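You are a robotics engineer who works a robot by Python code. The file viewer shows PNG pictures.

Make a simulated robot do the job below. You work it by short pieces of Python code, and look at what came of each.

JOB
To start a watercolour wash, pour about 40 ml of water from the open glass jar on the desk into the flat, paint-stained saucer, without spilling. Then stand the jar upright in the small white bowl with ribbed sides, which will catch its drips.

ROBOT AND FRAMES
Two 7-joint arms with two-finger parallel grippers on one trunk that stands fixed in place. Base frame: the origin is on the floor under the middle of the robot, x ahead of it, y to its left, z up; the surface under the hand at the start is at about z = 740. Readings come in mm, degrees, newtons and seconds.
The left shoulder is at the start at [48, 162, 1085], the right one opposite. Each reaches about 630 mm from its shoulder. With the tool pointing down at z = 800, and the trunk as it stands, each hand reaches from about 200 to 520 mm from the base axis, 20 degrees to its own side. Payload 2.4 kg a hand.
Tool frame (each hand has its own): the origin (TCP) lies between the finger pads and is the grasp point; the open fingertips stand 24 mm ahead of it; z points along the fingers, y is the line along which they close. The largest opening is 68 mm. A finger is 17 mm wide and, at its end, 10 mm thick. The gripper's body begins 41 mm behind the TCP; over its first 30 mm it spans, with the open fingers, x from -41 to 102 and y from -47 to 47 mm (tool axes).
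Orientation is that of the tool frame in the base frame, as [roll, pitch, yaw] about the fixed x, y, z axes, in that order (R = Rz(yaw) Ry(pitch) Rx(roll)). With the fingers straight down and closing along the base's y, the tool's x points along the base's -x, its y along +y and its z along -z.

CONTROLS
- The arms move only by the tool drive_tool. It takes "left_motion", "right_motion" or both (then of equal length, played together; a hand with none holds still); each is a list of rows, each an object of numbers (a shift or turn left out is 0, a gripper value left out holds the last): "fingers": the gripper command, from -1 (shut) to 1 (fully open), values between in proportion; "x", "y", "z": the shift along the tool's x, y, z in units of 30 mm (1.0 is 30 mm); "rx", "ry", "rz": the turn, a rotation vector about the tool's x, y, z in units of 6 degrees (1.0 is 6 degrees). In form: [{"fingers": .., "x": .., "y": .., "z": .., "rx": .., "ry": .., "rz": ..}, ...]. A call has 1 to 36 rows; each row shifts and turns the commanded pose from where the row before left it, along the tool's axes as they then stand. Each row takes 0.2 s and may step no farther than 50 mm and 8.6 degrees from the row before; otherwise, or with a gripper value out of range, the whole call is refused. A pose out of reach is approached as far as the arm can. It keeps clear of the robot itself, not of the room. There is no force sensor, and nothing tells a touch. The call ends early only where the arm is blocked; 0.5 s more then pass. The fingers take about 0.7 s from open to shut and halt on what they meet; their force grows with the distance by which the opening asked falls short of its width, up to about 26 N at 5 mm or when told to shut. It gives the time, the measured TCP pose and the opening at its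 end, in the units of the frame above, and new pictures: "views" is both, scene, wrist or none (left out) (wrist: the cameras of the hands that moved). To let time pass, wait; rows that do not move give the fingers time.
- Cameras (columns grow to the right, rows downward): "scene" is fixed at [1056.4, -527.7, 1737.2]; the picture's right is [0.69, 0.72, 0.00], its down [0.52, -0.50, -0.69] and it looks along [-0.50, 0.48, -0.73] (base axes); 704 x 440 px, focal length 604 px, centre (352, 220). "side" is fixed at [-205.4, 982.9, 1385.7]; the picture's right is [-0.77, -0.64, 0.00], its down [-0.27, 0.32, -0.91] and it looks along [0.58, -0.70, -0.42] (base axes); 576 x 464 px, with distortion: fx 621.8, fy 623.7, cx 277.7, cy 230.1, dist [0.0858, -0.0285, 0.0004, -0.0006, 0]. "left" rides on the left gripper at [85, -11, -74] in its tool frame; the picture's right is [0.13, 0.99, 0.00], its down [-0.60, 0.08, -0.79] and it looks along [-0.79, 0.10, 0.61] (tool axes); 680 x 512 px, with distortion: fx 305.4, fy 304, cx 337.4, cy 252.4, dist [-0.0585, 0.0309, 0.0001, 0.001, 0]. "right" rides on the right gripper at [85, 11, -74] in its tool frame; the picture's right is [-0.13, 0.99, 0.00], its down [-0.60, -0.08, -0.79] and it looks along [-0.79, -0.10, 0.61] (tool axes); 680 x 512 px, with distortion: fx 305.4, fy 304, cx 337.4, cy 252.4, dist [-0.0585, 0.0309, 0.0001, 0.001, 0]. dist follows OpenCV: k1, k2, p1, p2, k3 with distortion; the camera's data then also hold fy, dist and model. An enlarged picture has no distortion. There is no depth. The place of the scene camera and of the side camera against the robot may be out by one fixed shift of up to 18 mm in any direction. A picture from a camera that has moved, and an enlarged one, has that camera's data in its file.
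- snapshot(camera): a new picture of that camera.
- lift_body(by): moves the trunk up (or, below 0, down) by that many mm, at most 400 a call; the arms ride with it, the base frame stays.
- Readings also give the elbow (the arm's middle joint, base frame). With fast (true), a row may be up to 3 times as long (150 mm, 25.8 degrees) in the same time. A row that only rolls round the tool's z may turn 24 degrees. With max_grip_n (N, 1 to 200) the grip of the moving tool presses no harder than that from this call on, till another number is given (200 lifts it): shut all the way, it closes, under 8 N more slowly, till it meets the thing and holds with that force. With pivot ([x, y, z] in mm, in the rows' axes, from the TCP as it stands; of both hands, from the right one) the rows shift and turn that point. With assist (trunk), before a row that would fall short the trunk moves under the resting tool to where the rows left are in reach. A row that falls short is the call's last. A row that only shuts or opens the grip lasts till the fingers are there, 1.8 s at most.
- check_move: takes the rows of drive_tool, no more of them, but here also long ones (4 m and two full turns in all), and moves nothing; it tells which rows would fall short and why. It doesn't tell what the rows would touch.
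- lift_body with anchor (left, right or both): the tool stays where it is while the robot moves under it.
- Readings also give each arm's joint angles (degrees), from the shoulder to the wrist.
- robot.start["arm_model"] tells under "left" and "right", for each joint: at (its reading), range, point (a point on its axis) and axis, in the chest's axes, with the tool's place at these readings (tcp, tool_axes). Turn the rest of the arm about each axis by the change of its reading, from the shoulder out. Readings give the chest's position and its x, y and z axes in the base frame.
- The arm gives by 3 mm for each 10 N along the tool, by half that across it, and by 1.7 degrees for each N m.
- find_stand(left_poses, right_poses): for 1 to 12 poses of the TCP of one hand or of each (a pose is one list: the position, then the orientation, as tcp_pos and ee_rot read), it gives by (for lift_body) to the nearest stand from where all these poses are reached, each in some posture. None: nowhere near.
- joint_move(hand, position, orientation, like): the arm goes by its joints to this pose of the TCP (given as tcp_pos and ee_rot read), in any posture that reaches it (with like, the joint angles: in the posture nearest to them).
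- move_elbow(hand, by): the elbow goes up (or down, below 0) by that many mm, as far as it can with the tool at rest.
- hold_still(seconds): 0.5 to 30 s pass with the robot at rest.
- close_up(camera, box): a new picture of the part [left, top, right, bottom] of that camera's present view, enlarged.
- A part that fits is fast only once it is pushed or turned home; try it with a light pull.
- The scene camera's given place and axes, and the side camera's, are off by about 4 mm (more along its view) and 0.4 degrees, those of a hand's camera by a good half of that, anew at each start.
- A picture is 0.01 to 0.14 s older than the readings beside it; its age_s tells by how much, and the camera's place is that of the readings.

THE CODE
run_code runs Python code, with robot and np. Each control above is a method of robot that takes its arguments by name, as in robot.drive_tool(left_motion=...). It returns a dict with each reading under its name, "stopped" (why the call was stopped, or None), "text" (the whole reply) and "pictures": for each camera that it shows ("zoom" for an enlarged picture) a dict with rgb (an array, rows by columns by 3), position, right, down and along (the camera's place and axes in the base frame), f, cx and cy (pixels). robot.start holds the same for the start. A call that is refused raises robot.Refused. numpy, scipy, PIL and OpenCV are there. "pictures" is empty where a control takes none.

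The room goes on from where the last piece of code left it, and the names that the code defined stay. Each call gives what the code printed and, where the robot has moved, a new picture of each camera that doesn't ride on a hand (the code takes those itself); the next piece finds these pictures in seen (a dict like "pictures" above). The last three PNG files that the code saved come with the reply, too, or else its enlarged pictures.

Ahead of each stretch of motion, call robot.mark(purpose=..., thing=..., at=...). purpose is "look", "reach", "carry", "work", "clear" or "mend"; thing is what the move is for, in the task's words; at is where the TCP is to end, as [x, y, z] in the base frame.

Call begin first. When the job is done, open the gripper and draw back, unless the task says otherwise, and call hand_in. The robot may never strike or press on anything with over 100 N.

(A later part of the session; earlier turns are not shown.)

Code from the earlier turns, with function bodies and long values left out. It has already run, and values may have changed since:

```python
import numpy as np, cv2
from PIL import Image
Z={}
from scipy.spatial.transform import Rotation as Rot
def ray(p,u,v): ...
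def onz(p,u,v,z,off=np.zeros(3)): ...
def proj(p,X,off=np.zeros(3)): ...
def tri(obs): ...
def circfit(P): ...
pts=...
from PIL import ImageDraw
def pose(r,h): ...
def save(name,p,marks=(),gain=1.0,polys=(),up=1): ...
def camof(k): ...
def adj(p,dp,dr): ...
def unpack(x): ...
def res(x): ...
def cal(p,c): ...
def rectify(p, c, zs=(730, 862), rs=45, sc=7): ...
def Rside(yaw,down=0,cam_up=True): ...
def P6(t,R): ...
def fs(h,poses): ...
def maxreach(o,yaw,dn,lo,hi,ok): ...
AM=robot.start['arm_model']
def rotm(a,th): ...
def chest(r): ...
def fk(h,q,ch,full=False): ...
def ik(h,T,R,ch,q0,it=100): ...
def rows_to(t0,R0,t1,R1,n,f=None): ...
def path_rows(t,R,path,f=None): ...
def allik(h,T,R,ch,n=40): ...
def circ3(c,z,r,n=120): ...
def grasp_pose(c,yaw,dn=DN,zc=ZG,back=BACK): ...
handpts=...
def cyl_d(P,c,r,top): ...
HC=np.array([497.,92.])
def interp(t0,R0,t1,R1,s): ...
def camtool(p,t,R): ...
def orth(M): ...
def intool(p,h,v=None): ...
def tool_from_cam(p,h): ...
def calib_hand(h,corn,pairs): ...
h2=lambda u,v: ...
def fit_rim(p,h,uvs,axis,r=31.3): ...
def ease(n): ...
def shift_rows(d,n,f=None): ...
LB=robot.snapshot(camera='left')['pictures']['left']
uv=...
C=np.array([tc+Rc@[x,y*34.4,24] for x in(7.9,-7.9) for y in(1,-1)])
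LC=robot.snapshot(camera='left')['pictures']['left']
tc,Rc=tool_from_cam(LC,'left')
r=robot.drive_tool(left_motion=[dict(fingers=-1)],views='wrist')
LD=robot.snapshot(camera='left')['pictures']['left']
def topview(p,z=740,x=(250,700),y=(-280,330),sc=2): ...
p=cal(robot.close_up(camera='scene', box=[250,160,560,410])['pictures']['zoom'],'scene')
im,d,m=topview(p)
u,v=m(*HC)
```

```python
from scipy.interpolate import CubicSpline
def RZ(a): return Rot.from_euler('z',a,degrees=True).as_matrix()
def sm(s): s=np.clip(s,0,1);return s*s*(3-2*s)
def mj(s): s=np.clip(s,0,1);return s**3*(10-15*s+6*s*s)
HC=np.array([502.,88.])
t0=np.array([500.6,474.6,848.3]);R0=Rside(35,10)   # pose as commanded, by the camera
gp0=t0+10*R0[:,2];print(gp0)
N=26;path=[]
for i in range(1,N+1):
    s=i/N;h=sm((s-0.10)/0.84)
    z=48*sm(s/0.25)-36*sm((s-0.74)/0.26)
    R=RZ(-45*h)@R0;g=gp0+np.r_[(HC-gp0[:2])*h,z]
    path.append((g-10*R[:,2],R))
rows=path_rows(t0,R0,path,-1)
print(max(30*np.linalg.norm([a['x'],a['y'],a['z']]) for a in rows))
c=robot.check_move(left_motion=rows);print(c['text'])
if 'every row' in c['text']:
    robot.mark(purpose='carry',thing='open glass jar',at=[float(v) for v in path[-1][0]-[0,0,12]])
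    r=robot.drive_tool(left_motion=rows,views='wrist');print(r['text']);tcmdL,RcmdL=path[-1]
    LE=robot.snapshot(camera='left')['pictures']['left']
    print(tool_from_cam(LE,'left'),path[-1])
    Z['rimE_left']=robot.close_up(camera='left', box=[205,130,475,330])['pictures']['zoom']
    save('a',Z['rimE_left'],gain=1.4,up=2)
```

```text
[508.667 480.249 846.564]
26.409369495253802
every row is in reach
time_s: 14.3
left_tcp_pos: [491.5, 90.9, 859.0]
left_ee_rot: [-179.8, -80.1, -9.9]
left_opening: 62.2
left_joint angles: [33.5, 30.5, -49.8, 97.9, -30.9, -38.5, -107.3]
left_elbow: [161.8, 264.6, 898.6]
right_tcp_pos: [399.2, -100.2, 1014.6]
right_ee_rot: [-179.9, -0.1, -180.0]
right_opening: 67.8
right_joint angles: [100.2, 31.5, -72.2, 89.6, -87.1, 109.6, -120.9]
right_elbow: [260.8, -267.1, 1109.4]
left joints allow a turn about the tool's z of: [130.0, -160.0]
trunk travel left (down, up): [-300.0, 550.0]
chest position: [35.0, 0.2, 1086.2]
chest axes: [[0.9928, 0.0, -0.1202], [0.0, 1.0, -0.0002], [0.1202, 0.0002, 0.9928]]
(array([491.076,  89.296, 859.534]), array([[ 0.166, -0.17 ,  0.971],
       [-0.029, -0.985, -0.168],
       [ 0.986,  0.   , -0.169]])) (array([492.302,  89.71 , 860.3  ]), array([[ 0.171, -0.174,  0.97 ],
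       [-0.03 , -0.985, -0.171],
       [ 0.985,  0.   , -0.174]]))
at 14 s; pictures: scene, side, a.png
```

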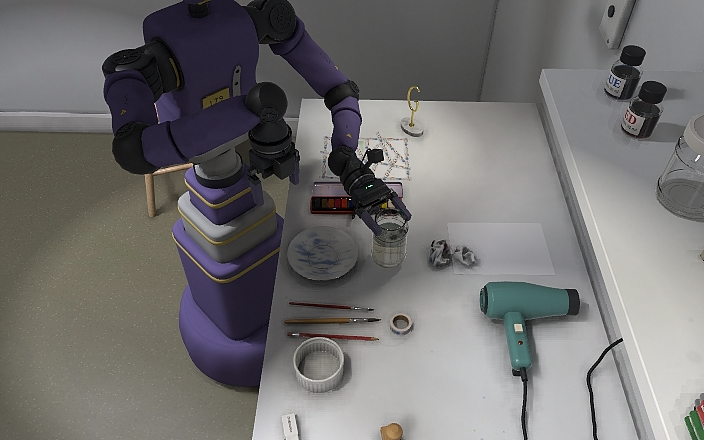

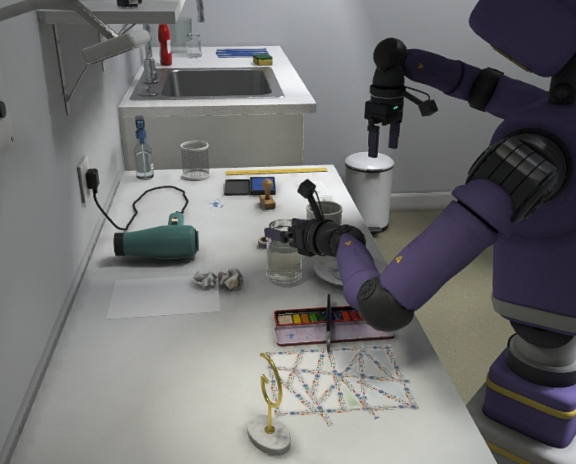

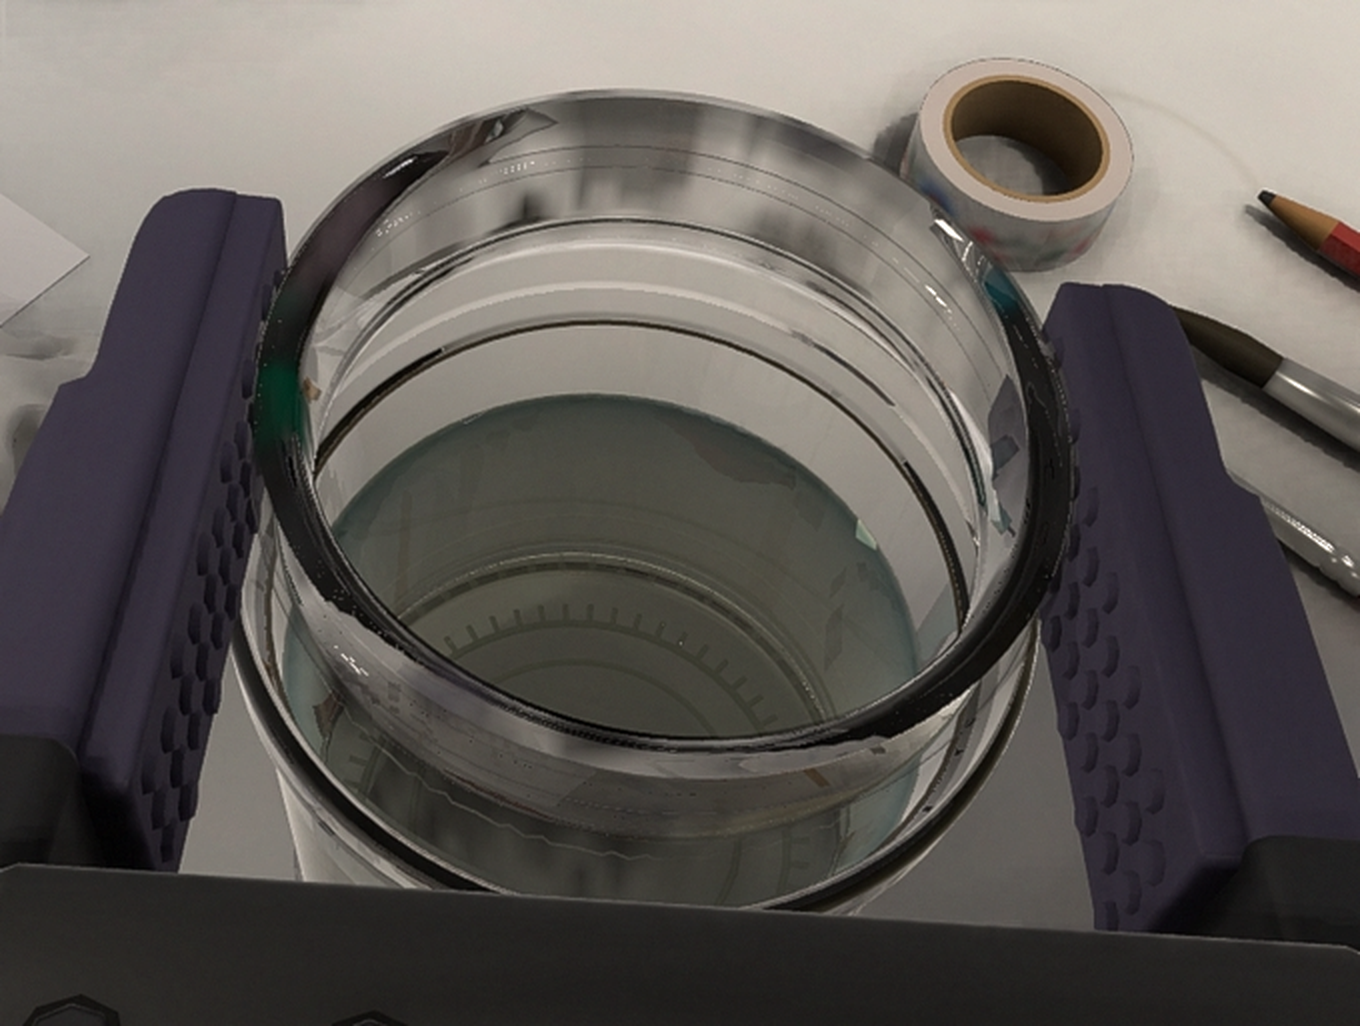

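```python
SC=np.array([405.5,-10.]);BC=np.array([603.4,-193.4])
CH=chest(r);qr0=np.array(r['right_joint angles'])
Tg2,Rg2=grasp_pose(HC,30)
rg=np.array(AM['right']['range'])
sols=allik('right',Tg2,Rg2,CH,200);L=[]
for q in sols:
    el=fk('right',q,CH,True)[2][3];mg=np.minimum(q-rg[:,0],rg[:,1]-q).min()
    L.append((np.abs(q-qr0).max(),np.abs(q-qr0).sum(),mg,q,el))
L.sort(key=lambda a:a[1])
for a in L[::3]:
    if a[2]>10: print(round(a[0]),round(a[1]),round(a[2]),a[3].round(0),a[4].round(0))
print(AM['left']['axis'],AM['right']['axis'])
```

```text
138 305 32 [ 50.   9. -71.  73. -35. -28. -97.] [ 221. -174.  917.]
140 309 32 [ 53.   9. -75.  73. -36. -30. -92.] [ 228. -177.  924.]
142 318 33 [ 56.  10. -80.  73. -36. -32. -87.] [ 235. -180.  932.]
131 324 25 [  39.    2.  -51.   73.  -27.  -21. -126.] [ 192. -153.  891.]
130 332 25 [  38.    2.  -49.   73.  -25.  -20. -129.] [ 189. -150.  889.]
129 349 23 [  36.   -0.  -46.   73.  -22.  -19. -137.] [ 183. -144.  886.]
128 360 22 [  35.   -1.  -43.   73.  -20.  -19. -141.] [ 180. -140.  884.]
152 369 32 [  74.    9. -108.   73.  -32.  -43.  -62.] [ 267. -175.  982.]
153 377 31 [  76.    8. -112.   73.  -31.  -44.  -58.] [ 270. -172.  989.]
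155 389 29 [  79.    6. -118.   73.  -29.  -46.  -54.] [ 275. -167. 1000.]
158 404 23 [  83.    4. -124.   73.  -27.  -48.  -48.] [ 279. -159. 1012.]
159 414 19 [  85.    3. -128.   73.  -26.  -49.  -44.] [ 281. -154. 1020.]
232 607 19 [ 52.   9. -73.  73. 145.  29.  85.] [ 224. -176.  920.]
233 615 18 [ 47.   7. -65.  73. 146.  26.  76.] [ 213. -169.  908.]
[[0.0001, -1.0, -0.0009], [0.8959, 0.0005, -0.4443], [-0.2723, -0.7896, -0.5499], [0.2296, 0.5017, -0.834], [-0.912, 0.4102, -0.0043], [-0.4094, -0.9108, -0.0525], [-0.1247, -0.0011, 0.9922]] [[0.0001, -1.0, -0.0009], [0.182, 0.0009, -0.9833], [0.839, -0.5217, 0.1548], [-0.3293, -0.2603, 0.9076], [0.4422, 0.8068, 0.3919], [-0.8496, 0.5168, -0.1053], [0.1235, 0.0008, -0.9923]]
at 14 s; pictures: none, as the robot has not moved
```

```python
def pour_pose(lip,psi,rel,th,dn=10,grip_below=6.0,back=10,rl=31.):
    phi=np.radians(psi+rel);u=np.array([np.cos(phi),np.sin(phi),0]);n=np.array([-u[1],u[0],0])
    M=rotm(n,np.radians(th));R=M@Rside(psi,dn)
    rim=np.array(lip)-rl*M@u;g=rim-grip_below*M[:,2]
    return g-back*R[:,2],R
for psi,rel in((30,45),(15,45),(45,45),(30,-45),(45,-45),(60,-45)):
    q=np.array([50,9,-71,73,-35,-28,-97.]);print(psi,rel)
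    phi=np.radians(psi+rel)
    for th,lz in((0,885),(20,880),(40,850),(55,822),(66,806)):
        T,R=pour_pose(np.r_[SC-15*np.array([np.cos(phi),np.sin(phi)]),lz],psi,rel,th)
        q,e=ik('right',T,R,CH,q);Ps=fk('right',q,CH,True)[2];print('   ',th,T.round(0),q.round(0),round(e,1),Ps[3].round(0),Ps[5].round(0))
Tp2=Tg2-60*Rg2[:,2]+[0,0,45]
q1,e=ik('right',Tp2,Rg2,CH,[50,9,-71,73,-35,-28,-97.]);print(q1)
for s_ in np.linspace(0,1,11):
    T,R,Ps,As=fk('right',qr0+(q1-qr0)*s_,CH,True);H=T+handpts@R.T
    print('   ',T.round(0),'jar',round(cyl_d(H,HC,37,853)),'minz',round(H[:,2].min()),R[:,2])
```

```text
30 45
    0 [385. -59. 881.] [ 37.  52. -69. 124. -33. -37. -96.] 0.1 [ 141. -336.  944.] [ 243. -141.  910.]
    20 [385. -59. 889.] [  55.   52.  -80.  131.   -6.  -55. -122.] 0.1 [ 178. -334.  974.] [ 248. -124.  956.]
    40 [387. -53. 871.] [  63.   43.  -86.  128.    7.  -72. -137.] 0.0 [ 211. -308.  981.] [257. -91. 968.]
    55 [388. -47. 851.] [  67.   35.  -90.  122.   13.  -83. -146.] 0.1 [ 233. -278.  979.] [266. -58. 962.]
    66 [390. -41. 839.] [  69.   28.  -92.  116.   16.  -91. -151.] 0.0 [ 247. -251.  979.] [273. -31. 956.]
15 45
    0 [373. -52. 881.] [  32.   42.  -70.  128.  -38.  -61. -101.] 0.0 [ 140. -304.  912.] [215. -95. 910.]
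    20 [373. -52. 889.] [  42.   39.  -71.  133.  -15.  -78. -125.] 0.0 [ 174. -294.  925.] [224. -79. 956.]
    40 [376. -47. 871.] [  49.   31.  -74.  127.   -3.  -93. -139.] 0.0 [ 202. -266.  930.] [241. -50. 968.]
    55 [379. -41. 851.] [  53.   24.  -76.  118.    3. -102. -147.] 0.1 [ 219. -238.  931.] [258. -21. 962.]
    66 [382. -36. 839.] [  56.   18.  -78.  110.    7. -107. -153.] 0.0 [ 230. -214.  934.] [272.   4. 956.]
45 45
    0 [399. -63. 881.] [ 40.  55. -66. 115. -31. -11. -95.] 0.0 [ 145. -345.  960.] [ 283. -179.  910.]
    20 [399. -62. 889.] [  76.   57.  -99.  123.   -4.  -29. -116.] 0.0 [ 189. -350. 1026.] [ 283. -161.  956.]
    40 [399. -57. 871.] [  89.   48. -112.  124.   10.  -46. -131.] 0.0 [ 224. -325. 1050.] [ 283. -127.  968.]
    55 [399. -50. 851.] [  92.   38. -117.  121.   17.  -58. -138.] 0.1 [ 250. -292. 1056.] [283. -93. 962.]
    66 [399. -44. 839.] [  93.   30. -119.  117.   22.  -67. -142.] 0.0 [ 267. -262. 1058.] [283. -65. 956.]
30 -45
    0 [353.  -3. 881.] [  36.   40.  -75.  128.  -35.  -50. -104.] 0.0 [ 151. -299.  914.] [211. -85. 910.]
    20 [353.  -3. 889.] [  44.   42.  -72.  133.   -4.  -57. -105.] 0.1 [ 175. -304.  935.] [228. -89. 956.]
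    40 [358.  -5. 871.] [  51.   43.  -71.  128.   22.  -53. -104.] 0.0 [ 189. -308.  952.] [261. -98. 968.]
    55 [365.  -6. 851.] [  55.   43.  -72.  119.   43.  -48. -108.] 0.0 [ 198. -308.  962.] [ 294. -107.  962.]
    66 [371.  -8. 839.] [  58.   42.  -74.  111.   60.  -45. -114.] 0.0 [ 206. -304.  969.] [ 321. -114.  956.]
45 -45
    0 [353. -17. 881.] [  40.   51.  -74.  125.  -32.  -26. -100.] 0.2 [ 148. -333.  946.] [ 237. -133.  910.]
    20 [353. -17. 889.] [  61.   54.  -86.  129.    5.  -32. -105.] 0.0 [ 183. -340.  991.] [ 255. -133.  956.]
    40 [359. -17. 871.] [  77.   51.  -98.  122.   38.  -27. -110.] 0.0 [ 209. -332. 1024.] [ 289. -133.  968.]
    55 [365. -17. 851.] [  90.   45. -113.  112.   72.  -19. -125.] 0.0 [ 234. -314. 1054.] [ 323. -133.  962.]
    66 [371. -17. 839.] [  91.   41. -113.  103.  106.  -23. -150.] 0.0 [ 244. -301. 1055.] [ 350. -133.  956.]
60 -45
    0 [356. -30. 881.] [  43.   56.  -70.  117.  -28.    0. -100.] 0.0 [ 148. -347.  964.] [ 274. -172.  910.]
    20 [357. -30. 889.] [  87.   56. -112.  120.   -6.   -5.  -88.] 0.1 [ 200. -347. 1048.] [ 291. -167.  956.]
    40 [362. -29. 871.] [ 108.   43. -134.  113.   12.    4.  -78.] 0.1 [ 237. -312. 1103.] [ 324. -159.  968.]
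    55 [368. -27. 851.] [ 113.   30. -145.  102.   20.   18.  -67.] 0.0 [ 262. -269. 1124.] [ 357. -150.  962.]
    66 [374. -26. 839.] [ 111.   23. -147.   91.   12.   29.  -49.] 0.2 [ 273. -245. 1119.] [ 384. -143.  956.]
[  52.565   23.467  -74.555  104.531  -20.569  -45.971 -107.121]
    [ 395. -102. 1016.] jar 196 minz 992 [ 0.004  0.    -1.   ]
    [388. -47. 993.] jar 163 minz 957 [-0.045  0.279 -0.959]
    [377.   4. 984.] jar 151 minz 939 [-0.103  0.539 -0.836]
    [368.  48. 987.] jar 136 minz 938 [-0.135  0.753 -0.644]
    [365.  81. 998.] jar 141 minz 948 [-0.112  0.904 -0.412]
    [ 372.  102. 1010.] jar 135 minz 957 [-0.019  0.983 -0.182]
    [ 387.  110. 1016.] jar 131 minz 953 [0.142 0.99  0.004]
    [ 408.  107. 1010.] jar 123 minz 938 [0.347 0.931 0.109]
    [429.  95. 988.] jar 110 minz 922 [0.562 0.82  0.111]
    [442.  77. 952.] jar 87 minz 903 [0.743 0.669 0.01 ]
    [442.  53. 904.] jar 46 minz 870 [ 0.853  0.493 -0.174]
at 14 s; pictures: none, as the robot has not moved
```

```python
d=RcmdL.T@np.array([0,0,-11.4])
rows=shift_rows(d,4,-1)+[dict(fingers=-1)]
r=robot.drive_tool(left_motion=rows,views='wrist');print(r['text']);tcmdL=tcmdL+[0,0,-11.4]
print(tool_from_cam(r['pictures']['left'],'left')[0])
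robot.mark(purpose='clear',thing='open glass jar',at=[385,235,935])
r=robot.drive_tool(left_motion=[dict(fingers=1)],views='wrist');print(r['text'])
LF=robot.snapshot(camera='left')['pictures']['left']
print(tool_from_cam(LF,'left'))
Z['rimF_left']=robot.close_up(camera='left', box=[205,130,475,330])['pictures']['zoom']
save('a',Z['rimF_left'],gain=1.4,up=2)
```

```text
time_s: 15.4
left_tcp_pos: [491.7, 91.0, 849.7]
left_ee_rot: [179.4, -80.3, -9.2]
left_opening: 62.2
left_joint angles: [32.0, 29.5, -49.1, 95.6, -34.2, -36.4, -105.2]
left_elbow: [157.3, 262.2, 896.4]
right_tcp_pos: [399.0, -100.4, 1014.6]
right_ee_rot: [-179.9, -0.1, -180.0]
right_opening: 67.8
right_joint angles: [100.2, 31.5, -72.2, 89.6, -87.1, 109.6, -121.0]
right_elbow: [260.8, -267.1, 1109.4]
left joints allow a turn about the tool's z of: [140.0, -160.0]
trunk travel left (down, up): [-300.0, 550.0]
chest position: [34.8, 0.1, 1086.3]
chest axes: [[0.9928, 0.0, -0.1199], [0.0, 1.0, -0.0001], [0.1199, 0.0001, 0.9928]]
[491.063  91.721 847.959]
time_s: 16.0
left_tcp_pos: [492.3, 91.8, 848.4]
left_ee_rot: [179.2, -80.3, -9.5]
left_opening: 67.9
left_joint angles: [32.1, 29.7, -49.2, 95.3, -34.0, -35.6, -105.1]
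left_elbow: [152.6, 261.3, 895.4]
right_tcp_pos: [399.1, -100.4, 1014.5]
right_ee_rot: [-179.9, -0.1, -180.0]
right_opening: 67.8
right_joint angles: [100.2, 31.4, -72.3, 89.4, -87.1, 109.6, -121.1]
right_elbow: [260.8, -267.1, 1109.4]
left joints allow a turn about the tool's z of: [140.0, -160.0]
trunk travel left (down, up): [-300.0, 550.0]
chest position: [35.1, -1.5, 1086.1]
chest axes: [[0.9928, 0.0, -0.1196], [0.0, 1.0, 0.0], [0.1196, 0.0, 0.9928]]
(array([490.817,  91.523, 847.612]), array([[ 0.166, -0.179,  0.97 ],
       [-0.027, -0.984, -0.177],
       [ 0.986,  0.003, -0.168]]))
at 16 s; pictures: scene, side, a.png
```

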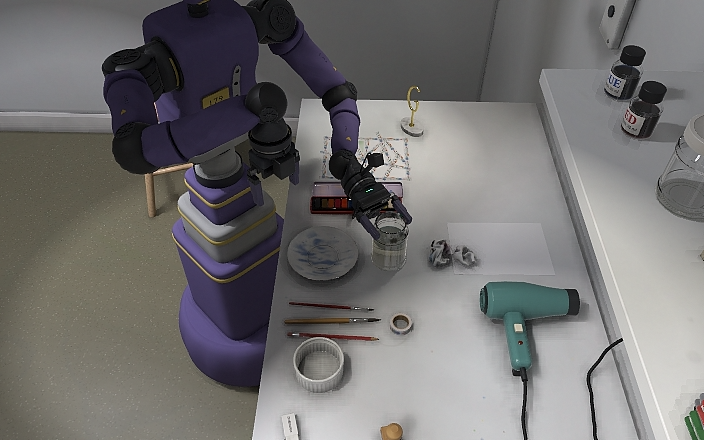

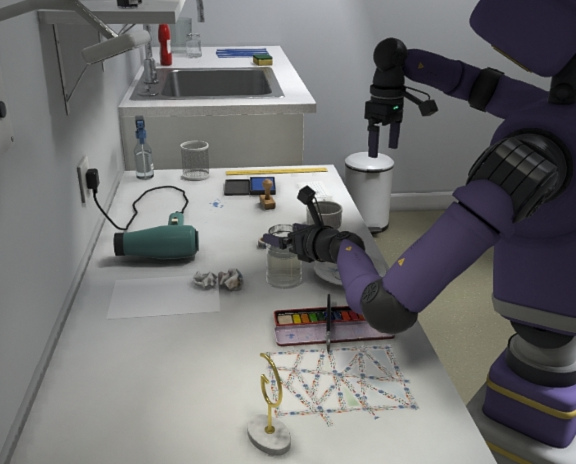

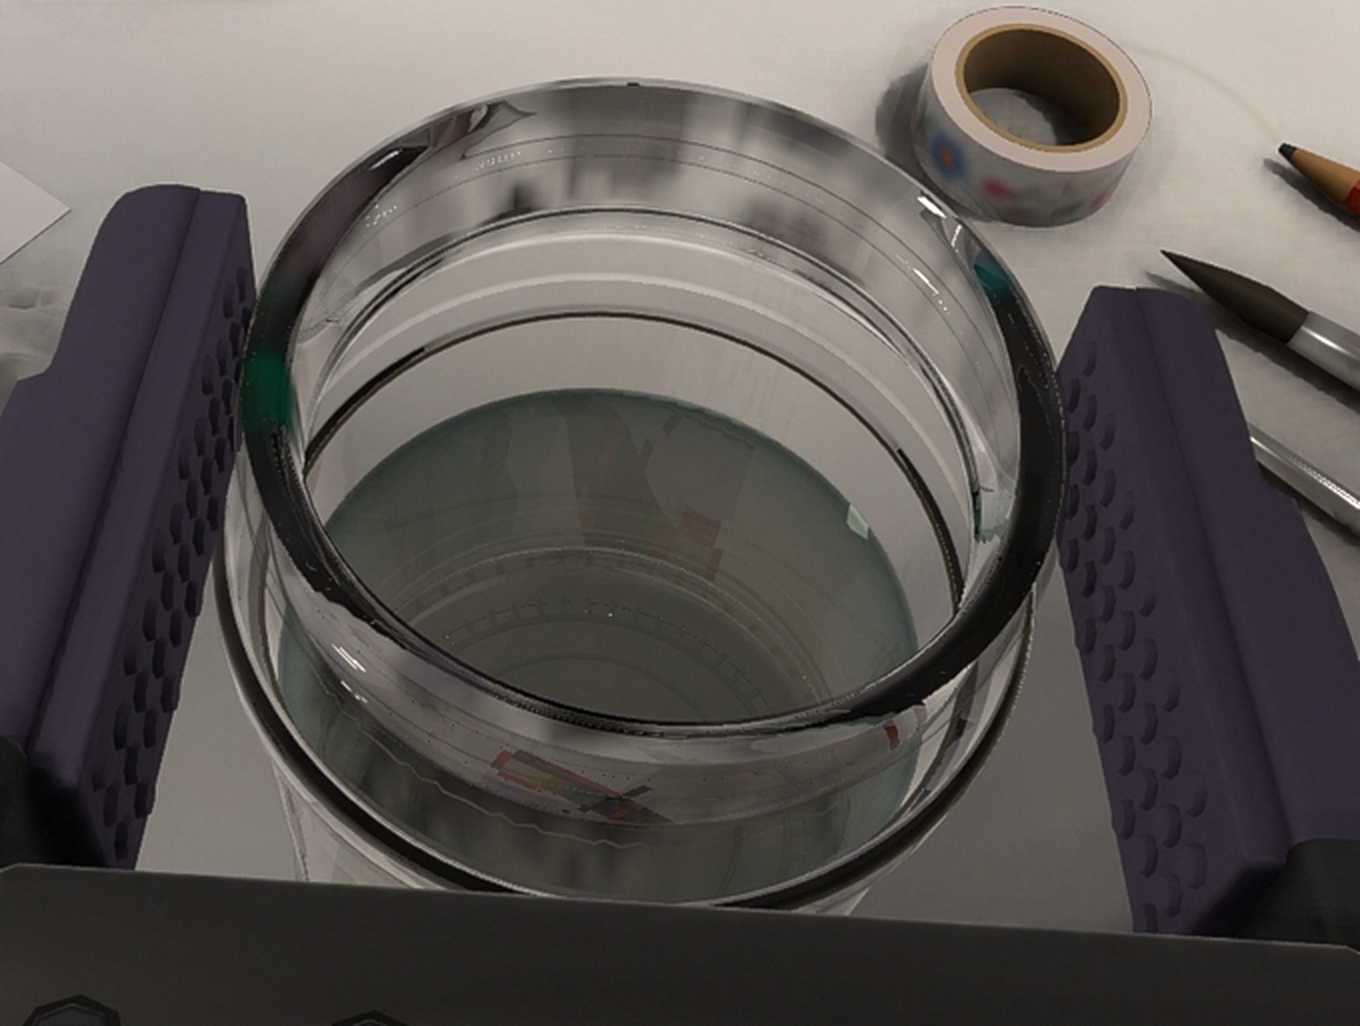

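```python
tc,Rc=tool_from_cam(LF,'left')
uv=[h2(*a) for a in[(245,400),(270,285),(340,185),(430,118),(530,86),(630,77),(750,95),(870,150),(970,235),(1040,335),(1063,450),(1052,550),(1010,635),(940,692),(800,745),(680,755),(550,737),(430,682),(330,610),(268,510)]]
c,f_=fit_rim(Z['rimF_left'],'left',uv,Rc.T@[0,0,1],31.3);print(c,tc+Rc@c,f_.round(1))
HC=(tc+Rc@c)[:2]
# left
Lpark=np.array([385,235,940.]);Rpark=Rside(-32,22)
N=23;pl=[]
for i in range(1,N+1):
    a=sm(i/5);b=sm((i-2.5)/11)
    p1=tcmdL+RcmdL@np.array([4,0,-48.])*a+RcmdL@np.array([0,-0.8,0])*min(1,i)
    pe=tcmdL+RcmdL@np.array([4,-0.8,-48.])
    t=p1+(Lpark-pe)*np.array([b,sm((i-3.5)/10),b]);pl.append((t,interp(pe,RcmdL,Lpark,Rpark,sm((i-3.5)/10))[1]))
rowsL=path_rows(tcmdL,RcmdL,pl,1)
# right
tR,RR=np.array([399.5,-101,1014.3]),Rot.from_euler('xyz',[180,0,180],degrees=True).as_matrix()
Tg2,Rg2=grasp_pose(HC,30)
Tp2=Tg2-62*Rg2[:,2]+[0,0,32]
print(np.degrees(Rot.from_matrix(Rg2@RR.T).as_rotvec()),np.degrees(Rot.from_matrix(Rg2@RR.T).magnitude()))
def trap(N,k=3):
    v=np.minimum(1,np.minimum(np.arange(1,N+1),np.arange(N,0,-1))/k);return np.cumsum(v)/v.sum()
pr=[];q=qr0.copy()
for i,s_ in enumerate(trap(N,2.5)):
    R=interp(tR,RR,Tp2,Rg2,s_)[1];b=sm((i+1-3)/(N-3));t=tR+(Tp2-tR)*np.array([b,b,sm((i+1-5)/(N-5))]);pr.append((t,R))
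    q,e=ik('right',t,R,CH,q);H=t+handpts@R.T;HL=pl[i][0]+handpts@pl[i][1].T
    print(t.round(0),R[:,2].round(2),q.round(0),round(e,1),'jar',round(cyl_d(H,HC,37,853)),'L',round(np.linalg.norm(H[:,None]-HL[None],axis=2).min()),pl[i][0].round(0))
rowsR=path_rows(tR,RR,pr,1)
print(max(6*np.linalg.norm([a['rx'],a['ry'],a['rz']]) for a in rowsR))
print(robot.check_move(left_motion=rowsL,right_motion=rowsR)['text'])
```

```text
[ 5.454 -0.792 10.604] [502.147  90.281 851.206] [-0.  -0.4 -0.4  0.2  0.2  0.4  0.3 -0.2 -0.6 -0.2 -0.3  0.2  0.7  0.3 -0.2 -0.3 -0.1 -0.2  0.4  0.2]
[  99.535   26.67  -118.621] 157.12874035970202
[ 400. -101. 1014.] [-0.01  0.03 -1.  ] [ 100.   31.  -72.   87.  -87.  109. -120.] 0.1 jar 195 L 132 [488.  91. 850.]
[ 400. -101. 1014.] [-0.02  0.1  -0.99] [  99.   33.  -70.   87.  -85.  107. -117.] 0.0 jar 195 L 131 [476.  93. 853.]
[ 400. -101. 1014.] [-0.03  0.18 -0.98] [  97.   35.  -68.   88.  -83.  104. -112.] 0.0 jar 196 L 132 [462.  96. 857.]
[ 400. -100. 1014.] [-0.03  0.26 -0.96] [  95.   36.  -66.   88.  -81.  102. -108.] 0.0 jar 197 L 129 [448.  99. 864.]
[ 401.  -97. 1014.] [-0.02  0.34 -0.94] [  94.   38.  -65.   89.  -79.   98. -103.] 0.0 jar 196 L 131 [438. 107. 872.]
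[ 402.  -92. 1013.] [-0.    0.42 -0.91] [ 91.  39. -63.  90. -78.  94. -98.] 0.0 jar 195 L 139 [432. 120. 880.]
[ 404.  -85. 1010.] [ 0.02  0.49 -0.87] [ 89.  41. -62.  92. -77.  89. -93.] 0.0 jar 190 L 151 [424. 137. 890.]
[ 406.  -77. 1005.] [ 0.05  0.56 -0.83] [ 86.  42. -61.  94. -78.  84. -87.] 0.0 jar 184 L 167 [416. 157. 901.]
[408. -67. 999.] [ 0.09  0.61 -0.78] [ 83.  43. -60.  96. -78.  78. -82.] 0.0 jar 176 L 178 [407. 177. 911.]
[411. -57. 991.] [ 0.14  0.66 -0.73] [ 80.  44. -60.  99. -80.  71. -76.] 0.0 jar 166 L 185 [400. 197. 921.]
[414. -46. 982.] [ 0.19  0.71 -0.68] [ 77.  44. -60. 101. -83.  65. -70.] 0.0 jar 156 L 193 [393. 214. 930.]
[417. -35. 973.] [ 0.25  0.74 -0.63] [ 74.  44. -61. 103. -86.  58. -63.] 0.0 jar 144 L 194 [388. 227. 936.]
[420. -23. 963.] [ 0.3   0.76 -0.57] [ 70.  44. -61. 105. -92.  50. -55.] 0.0 jar 131 L 184 [385. 234. 940.]
[423. -11. 953.] [ 0.37  0.77 -0.52] [ 67.  43. -62. 107. -99.  44. -46.] 0.1 jar 115 L 168 [385. 235. 940.]
[426.  -0. 942.] [ 0.43  0.77 -0.46] [  64.   41.  -63.  108. -109.   38.  -34.] 0.1 jar 99 L 153 [385. 235. 940.]
[429.  11. 932.] [ 0.5   0.76 -0.41] [  59.   39.  -62.  108. -121.   35.  -22.] 0.1 jar 85 L 139 [385. 235. 940.]
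[432.  21. 923.] [ 0.56  0.74 -0.36] [  53.   35.  -59.  108. -134.   34.  -11.] 0.0 jar 72 L 128 [385. 235. 940.]
[434.  30. 914.] [ 0.62  0.71 -0.32] [  46.   30.  -55.  108. -146.   35.   -2.] 0.0 jar 62 L 119 [385. 235. 940.]
[436.  39. 907.] [ 0.69  0.68 -0.27] [  40.   24.  -50.  107. -157.   35.    4.] 0.0 jar 53 L 113 [385. 235. 940.]
[438.  45. 900.] [ 0.74  0.63 -0.24] [  31.   15.  -42.  106. -164.   37.    3.] 0.2 jar 46 L 109 [385. 235. 940.]
[440.  50. 895.] [ 0.8   0.57 -0.2 ] [  18.   -3.  -26.  104. -164.   39.  -18.] 0.2 jar 42 L 107 [385. 235. 940.]
[440.  54. 892.] [ 0.83  0.52 -0.18] [  12.  -17.  -17.  103. -164.   38.  -32.] 0.2 jar 39 L 106 [385. 235. 940.]
[441.  55. 891.] [ 0.85  0.49 -0.17] [  10.  -23.  -13.  103. -164.   37.  -37.] 0.2 jar 38 L 107 [385. 235. 940.]
7.342464502789843
every row is in reach
at 16 s; pictures: scene, side
```

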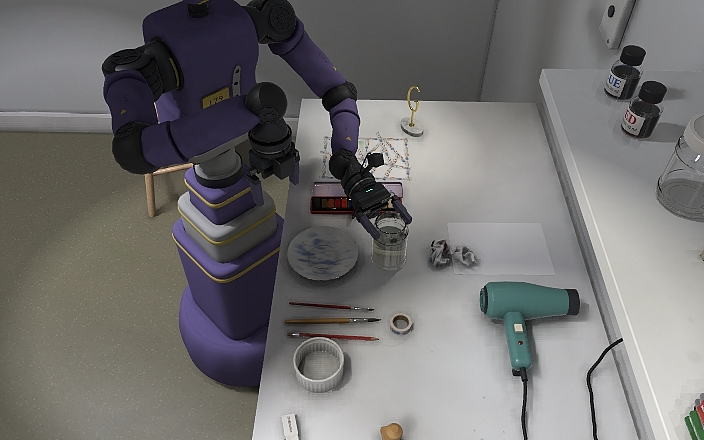

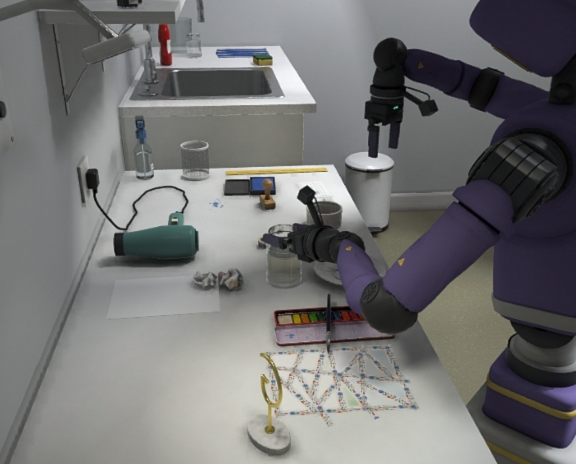

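```python
rowsL=rowsL[:14]
q1,e=ik('right',Tp2,Rg2,CH,[50,12,-71,90,-30,-35,-100.]);print(q1)
HL=Lpark+handpts@Rpark.T
for s_ in np.linspace(0,1,11):
    T,R,Ps,As=fk('right',qr0+(q1-qr0)*s_,CH,True);H=T+handpts@R.T
    print('   ',T.round(0),'jar',round(cyl_d(H,HC,37,853)),'L',round(np.linalg.norm(H[:,None]-HL[None],axis=2).min()))
print(robot.check_move(left_motion=rowsL)['text'])
r=robot.drive_tool(left_motion=rowsL,views='wrist');print(r['text'])
LG=robot.snapshot(camera='left')['pictures']['left'];save('a',LG,gain=1.3,up=2)
```

```text
[  50.174   22.679  -74.099  102.595  -23.532  -44.308 -106.288]
    [ 395. -102. 1016.] jar 198 L 248
    [389. -48. 991.] jar 163 L 188
    [379.   3. 981.] jar 151 L 138
    [370.  47. 982.] jar 133 L 107
    [368.  80. 991.] jar 136 L 93
    [ 374.  101. 1000.] jar 128 L 74
    [ 389.  110. 1004.] jar 123 L 55
    [409. 108. 997.] jar 115 L 49
    [429.  97. 976.] jar 102 L 55
    [441.  78. 939.] jar 80 L 73
    [441.  55. 891.] jar 38 L 107
every row is in reach
time_s: 19.3
left_tcp_pos: [385.9, 233.4, 940.6]
left_ee_rot: [179.6, -68.0, -31.6]
left_opening: 67.9
left_joint angles: [30.1, 93.8, -47.2, 122.9, 5.6, -0.7, -105.6]
left_elbow: [65.8, 402.0, 1089.9]
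right_tcp_pos: [399.5, -101.0, 1014.7]
right_ee_rot: [-179.9, -0.1, -180.0]
right_opening: 67.8
right_joint angles: [100.2, 31.4, -72.3, 89.2, -87.2, 109.6, -121.3]
right_elbow: [260.8, -267.1, 1109.4]
left joints allow a turn about the tool's z of: [230.0, -360.0]
trunk travel left (down, up): [-300.0, 550.0]
chest position: [33.5, 1.5, 1086.9]
chest axes: [[0.9929, -0.0001, -0.1189], [0.0, 1.0, -0.0012], [0.1189, 0.0012, 0.9929]]
at 19 s; pictures: scene, side, a.png
```

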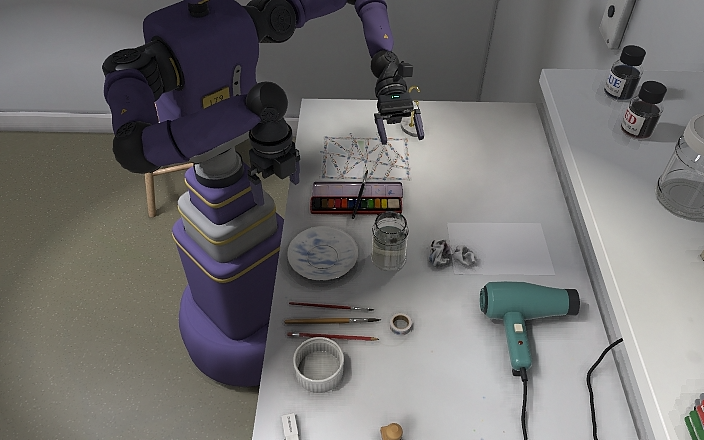

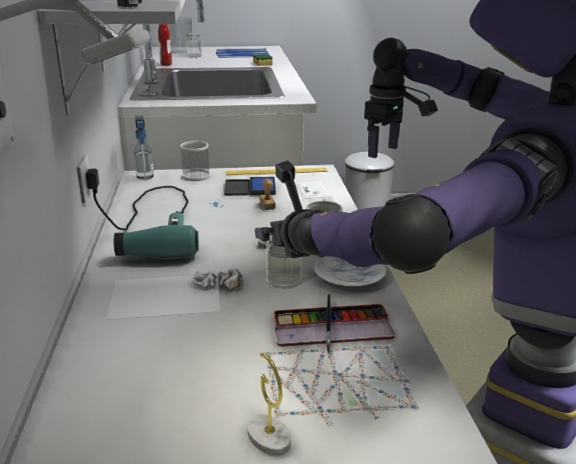

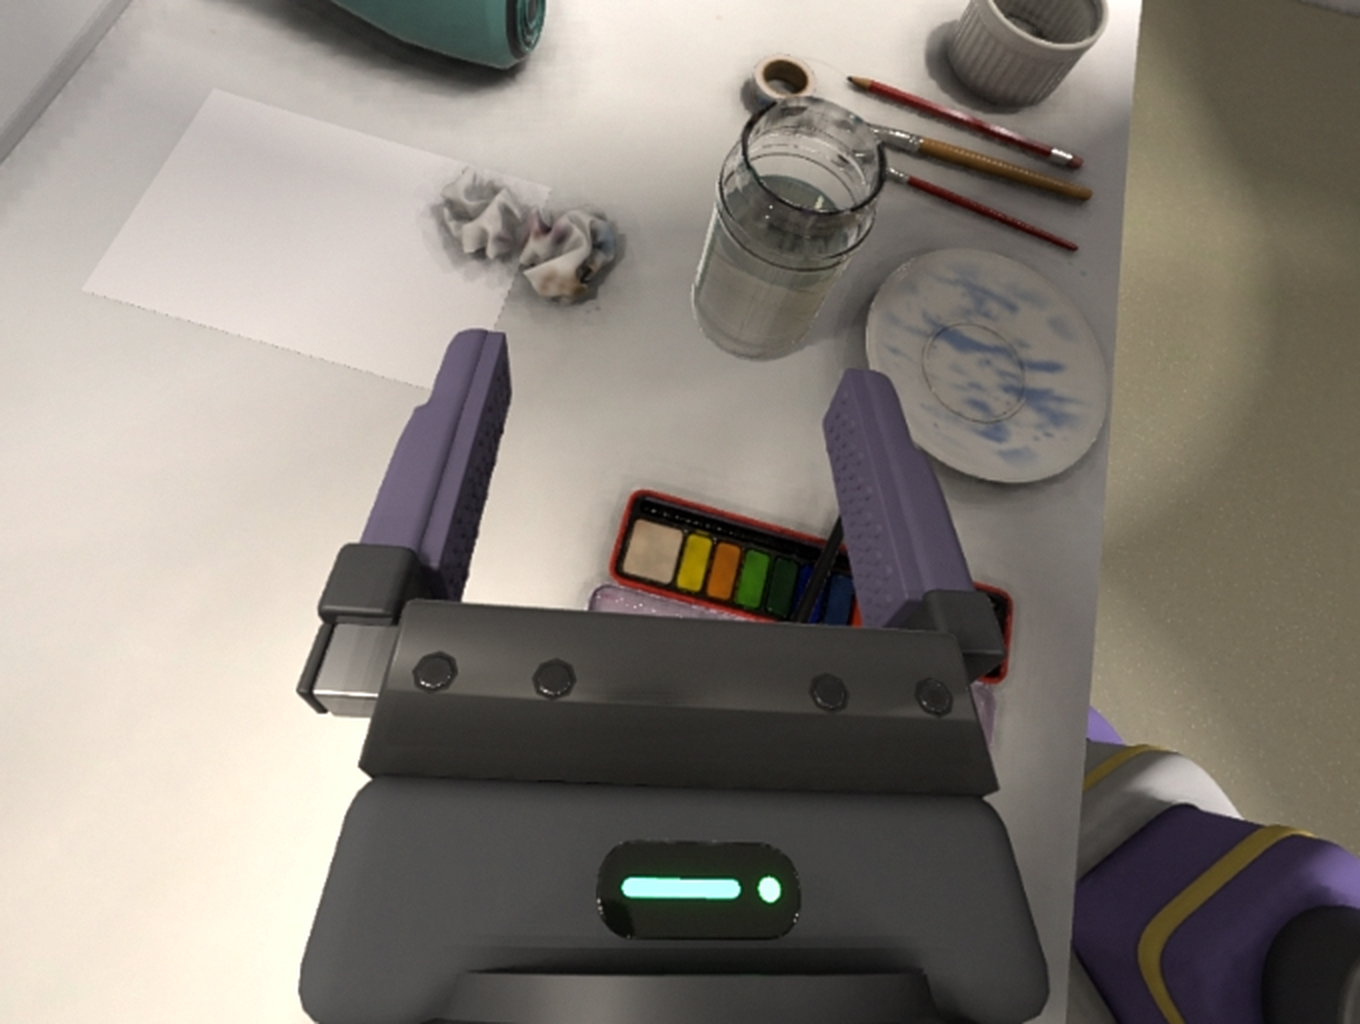

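```python
def calh(p,h):
    t,R=tool_from_cam(p,h);q=intool(p,h);q['position']=t+R@q['position']
    for a in('right','down','along'): q[a]=R@q[a]
    return q
BOX_SL=[415,110,570,255];BOX_SS=[275,215,375,290]
E_left=calh(robot.close_up(camera='left', box=BOX_SL)['pictures']['zoom'],'left')
E_scene=cal(robot.close_up(camera='scene', box=BOX_SS)['pictures']['zoom'],'scene')
J_left=calh(robot.close_up(camera='left', box=[330,40,460,190])['pictures']['zoom'],'left')
J_scene=cal(robot.close_up(camera='scene', box=[355,203,425,277])['pictures']['zoom'],'scene')
save('a',E_left,gain=1.5,up=2,polys=[proj(E_left,circ3(SC,758.5,74.75))])
save('b',J_left,gain=1.5,up=2,polys=[proj(J_left,circ3(HC,852.3,31.3)),proj(J_left,circ3(HC,806,32.6))])
save('c',J_scene,gain=1.5,up=2,polys=[proj(J_scene,circ3(HC,852.3,31.3)),proj(J_scene,circ3(HC,806,32.6))])
```

```text
at 19 s; pictures: a.png, b.png, c.png
```

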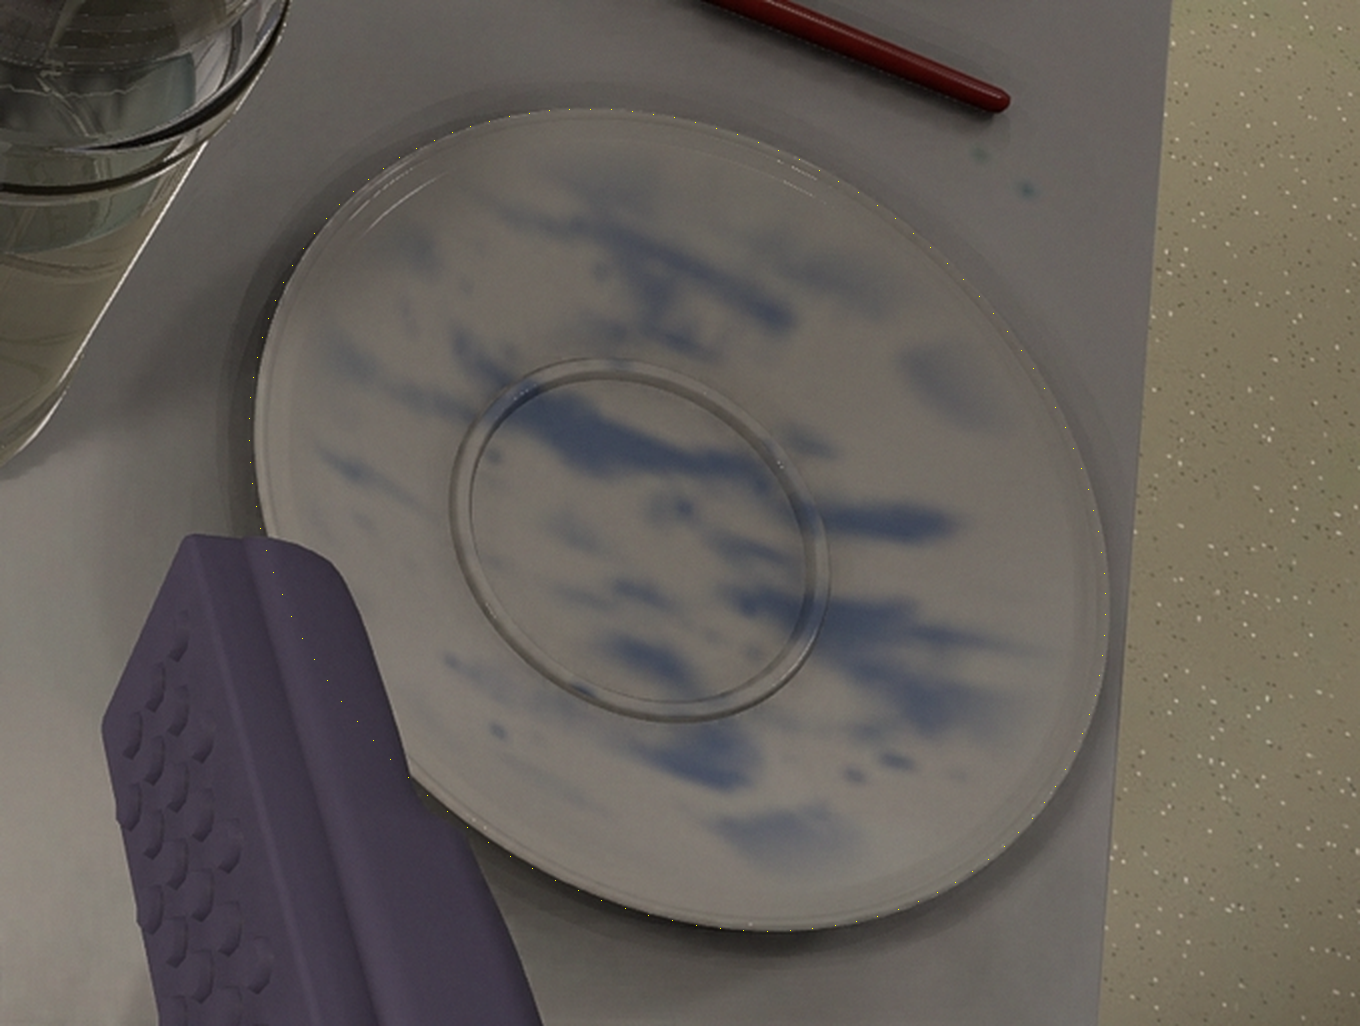

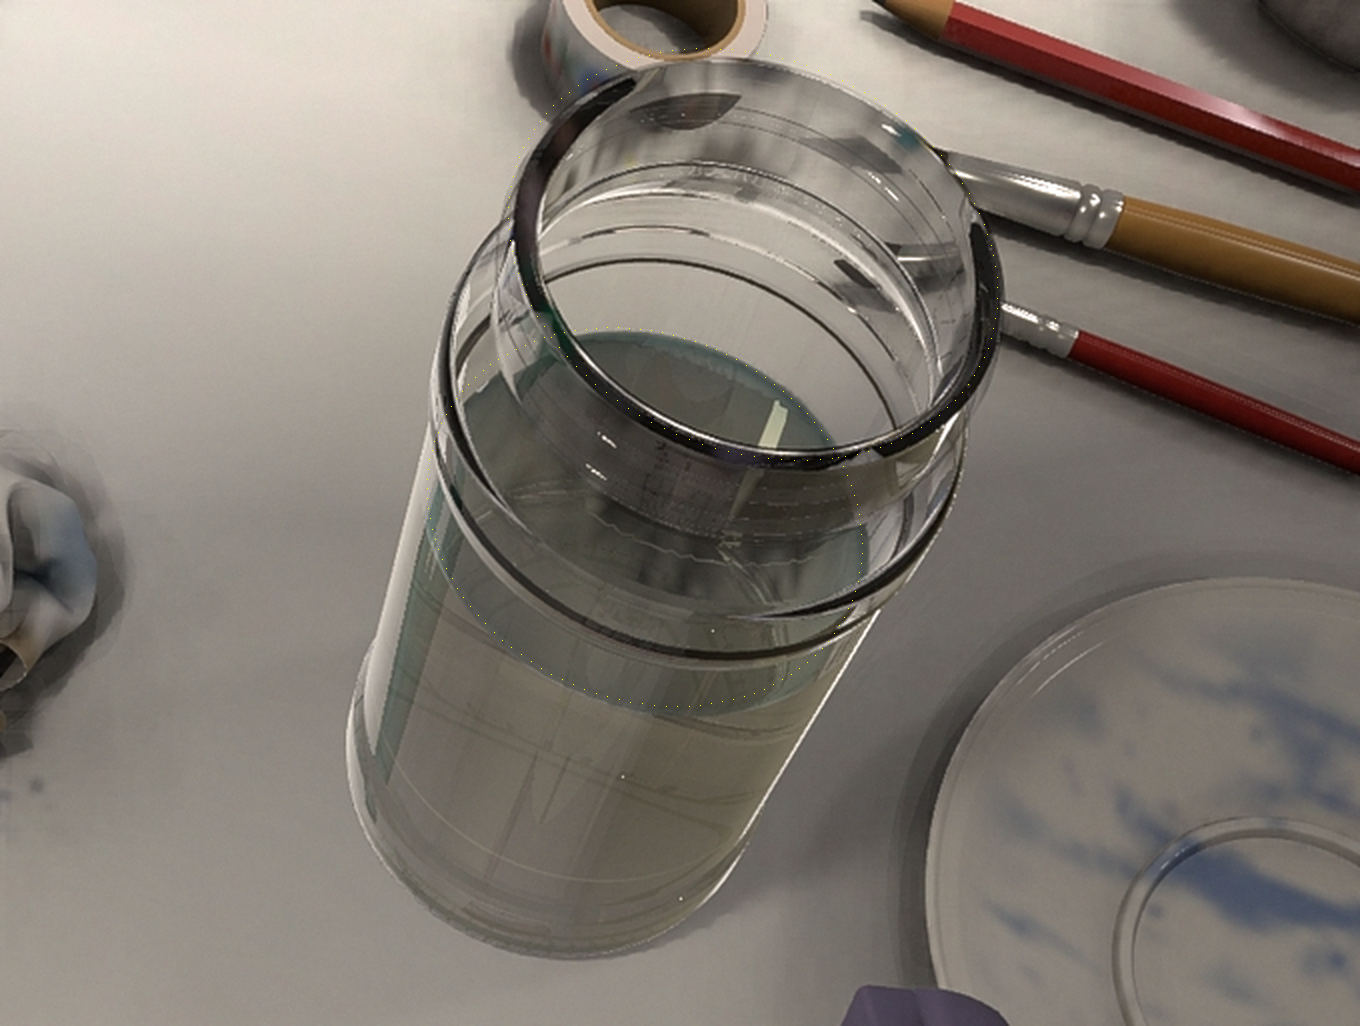

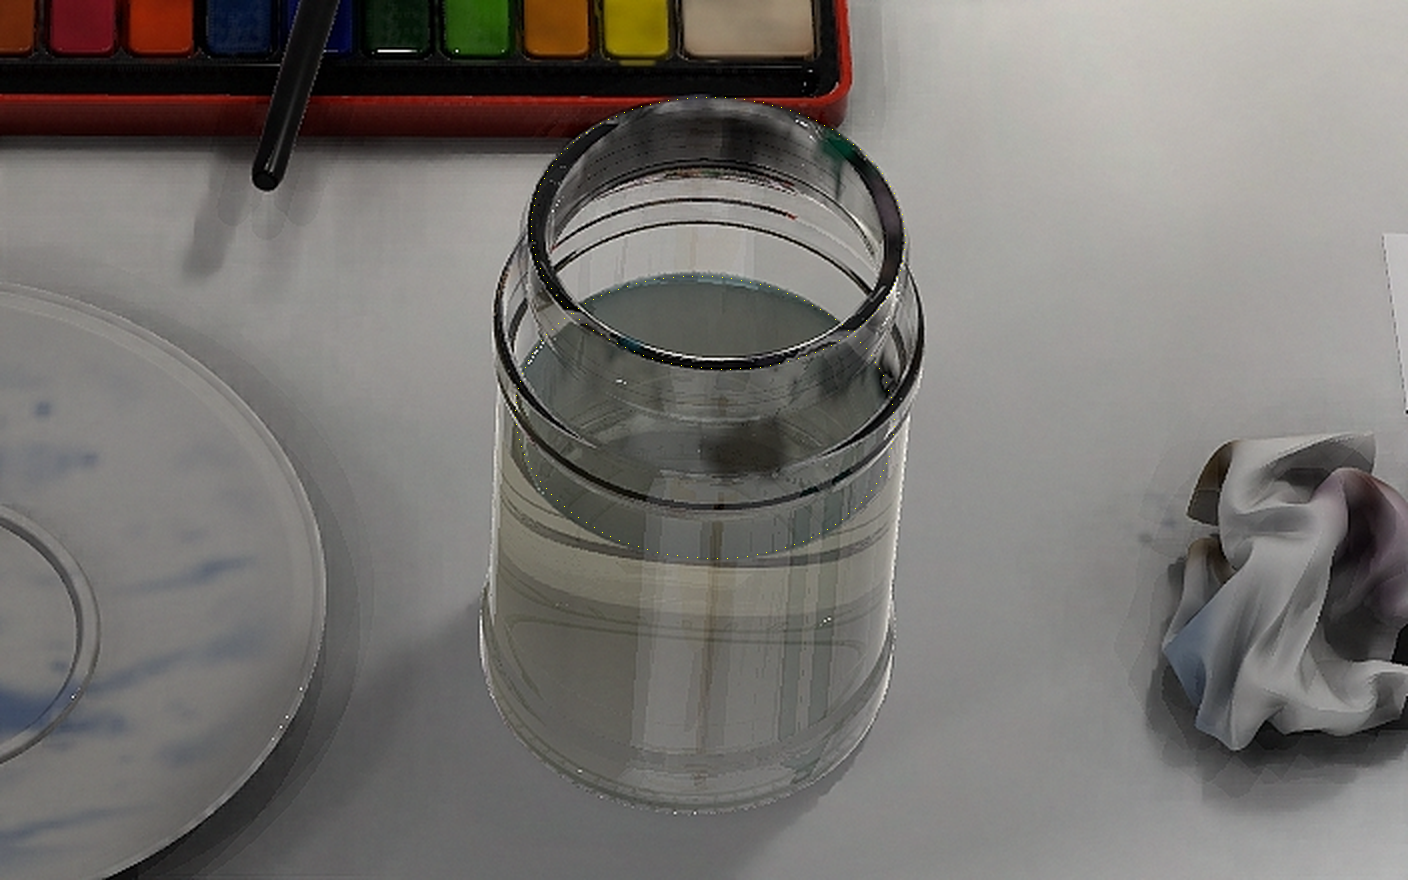

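```python
def sample(p,X):
    uv=proj(p,X.reshape(-1,3)).reshape(*X.shape[:-1],2).astype(np.float32)
    g=p['rgb'].astype(np.float32);f=cv2.GaussianBlur((g[...,2]-g[...,0])/(g.sum(2)+10),(0,0),1.2)
    v=cv2.remap(f,uv[...,0],uv[...,1],cv2.INTER_LINEAR,borderValue=np.nan);return v
PZ={k:cal(Z[k],camof(k)) for k in Z if k in('sau_scene','sau_side','sau_right')}
views={'scene':PZ['sau_scene'],'side':PZ['sau_side'],'left':E_left}
rimpts={'scene':pts['sau_rim']['sau_scene'],'side':pts['sau_rim']['sau_side'],
 'left':[h2(*a) for a in[(255,440),(275,310),(345,205),(450,135),(590,108),(740,137),(880,205),(1000,325),(1080,465),(1109,610),(1080,750),(990,857),(870,919),(770,931),(620,903),(500,848),(415,780)]]}
ringpts={'left':[h2(*a) for a in[(450,500),(475,420),(530,372),(600,357),(680,370),(760,425),(815,500),(831,575),(810,660),(755,708),(680,722),(600,704),(525,650),(470,575)]],
 'scene':[(263,228),(280,190),(315,171),(345,168),(385,177),(412,200),(421,227),(405,265),(370,286),(340,290),(300,281),(272,256)],
 'side':[(190,248),(210,221),(250,210),(290,209),(340,220),(370,240),(378,260),(355,287),(300,298),(240,292),(203,271)]}
CS={}
for k,p in views.items():
    c,rr,e=circfit([onz(p,*uv,758.3) for uv in rimpts[k]]);CS[k]=c
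    zs=np.arange(738,756,0.1);fits=[circfit([onz(p,*uv,z) for uv in ringpts[k]]) for z in zs]
    i=np.argmin([np.linalg.norm(f[0]-c) for f in fits]);print(k,c,rr,e,'ring z',zs[i],fits[i])
a=np.radians(np.arange(0,360,1.))
for r0 in(10,20,38,43,48,53,58,63):
    rs_=np.arange(r0-3,r0+3,0.5);A,Rr_=np.meshgrid(a,rs_);best={}
    for k1,k2 in(('scene','side'),('scene','left')):
        sc=[];zs=np.arange(738,760,0.2)
        for z in zs:
            V=[sample(views[k],np.stack([CS[k][0]+Rr_*np.cos(A),CS[k][1]+Rr_*np.sin(A),z+(Rr_-r0)*(0.3 if r0>35 else 0)],-1)) for k in(k1,k2)]
            m=np.isfinite(V[0])&np.isfinite(V[1])&~((np.degrees(A)>30)&(np.degrees(A)<110)&(r0>55));sc.append(np.corrcoef(V[0][m],V[1][m])[0,1])
        best[k2]=(round(zs[np.argmax(sc)],1),round(max(sc),2))
    print(r0,best)
```

```text
scene [405.29   -9.953] 74.82201205569288 0.3435230837813615 ring z 743.9000000000013 (array([405.171, -10.104]), np.float64(34.53158825462349), np.float64(0.43378895900107506))
side [405.703 -10.421] 74.63263091699271 0.6032609764178694 ring z 745.0000000000016 (array([405.745, -10.382]), np.float64(34.11952376131897), np.float64(0.3190050424693327))
left [405.303 -10.601] 74.61406967562067 0.31329927053514567 ring z 746.1000000000018 (array([405.04 , -10.642]), np.float64(34.24336948549018), np.float64(0.36675862213738825))
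10 {'side': (np.float64(744.6), np.float64(0.98)), 'left': (np.float64(744.6), np.float64(0.99))}
20 {'side': (np.float64(744.6), np.float64(0.99)), 'left': (np.float64(744.6), np.float64(1.0))}
38 {'side': (np.float64(746.2), np.float64(0.98)), 'left': (np.float64(746.2), np.float64(0.99))}
43 {'side': (np.float64(748.0), np.float64(0.97)), 'left': (np.float64(748.0), np.float64(0.99))}
48 {'side': (np.float64(749.8), np.float64(0.97)), 'left': (np.float64(749.8), np.float64(0.99))}
53 {'side': (np.float64(751.6), np.float64(0.97)), 'left': (np.float64(751.4), np.float64(0.99))}
58 {'side': (np.float64(753.2), np.float64(0.96)), 'left': (np.float64(753.2), np.float64(0.99))}
63 {'side': (np.float64(755.2), np.float64(0.95)), 'left': (np.float64(755.0), np.float64(0.97))}
at 19 s; pictures: none, as the robot has not moved
```

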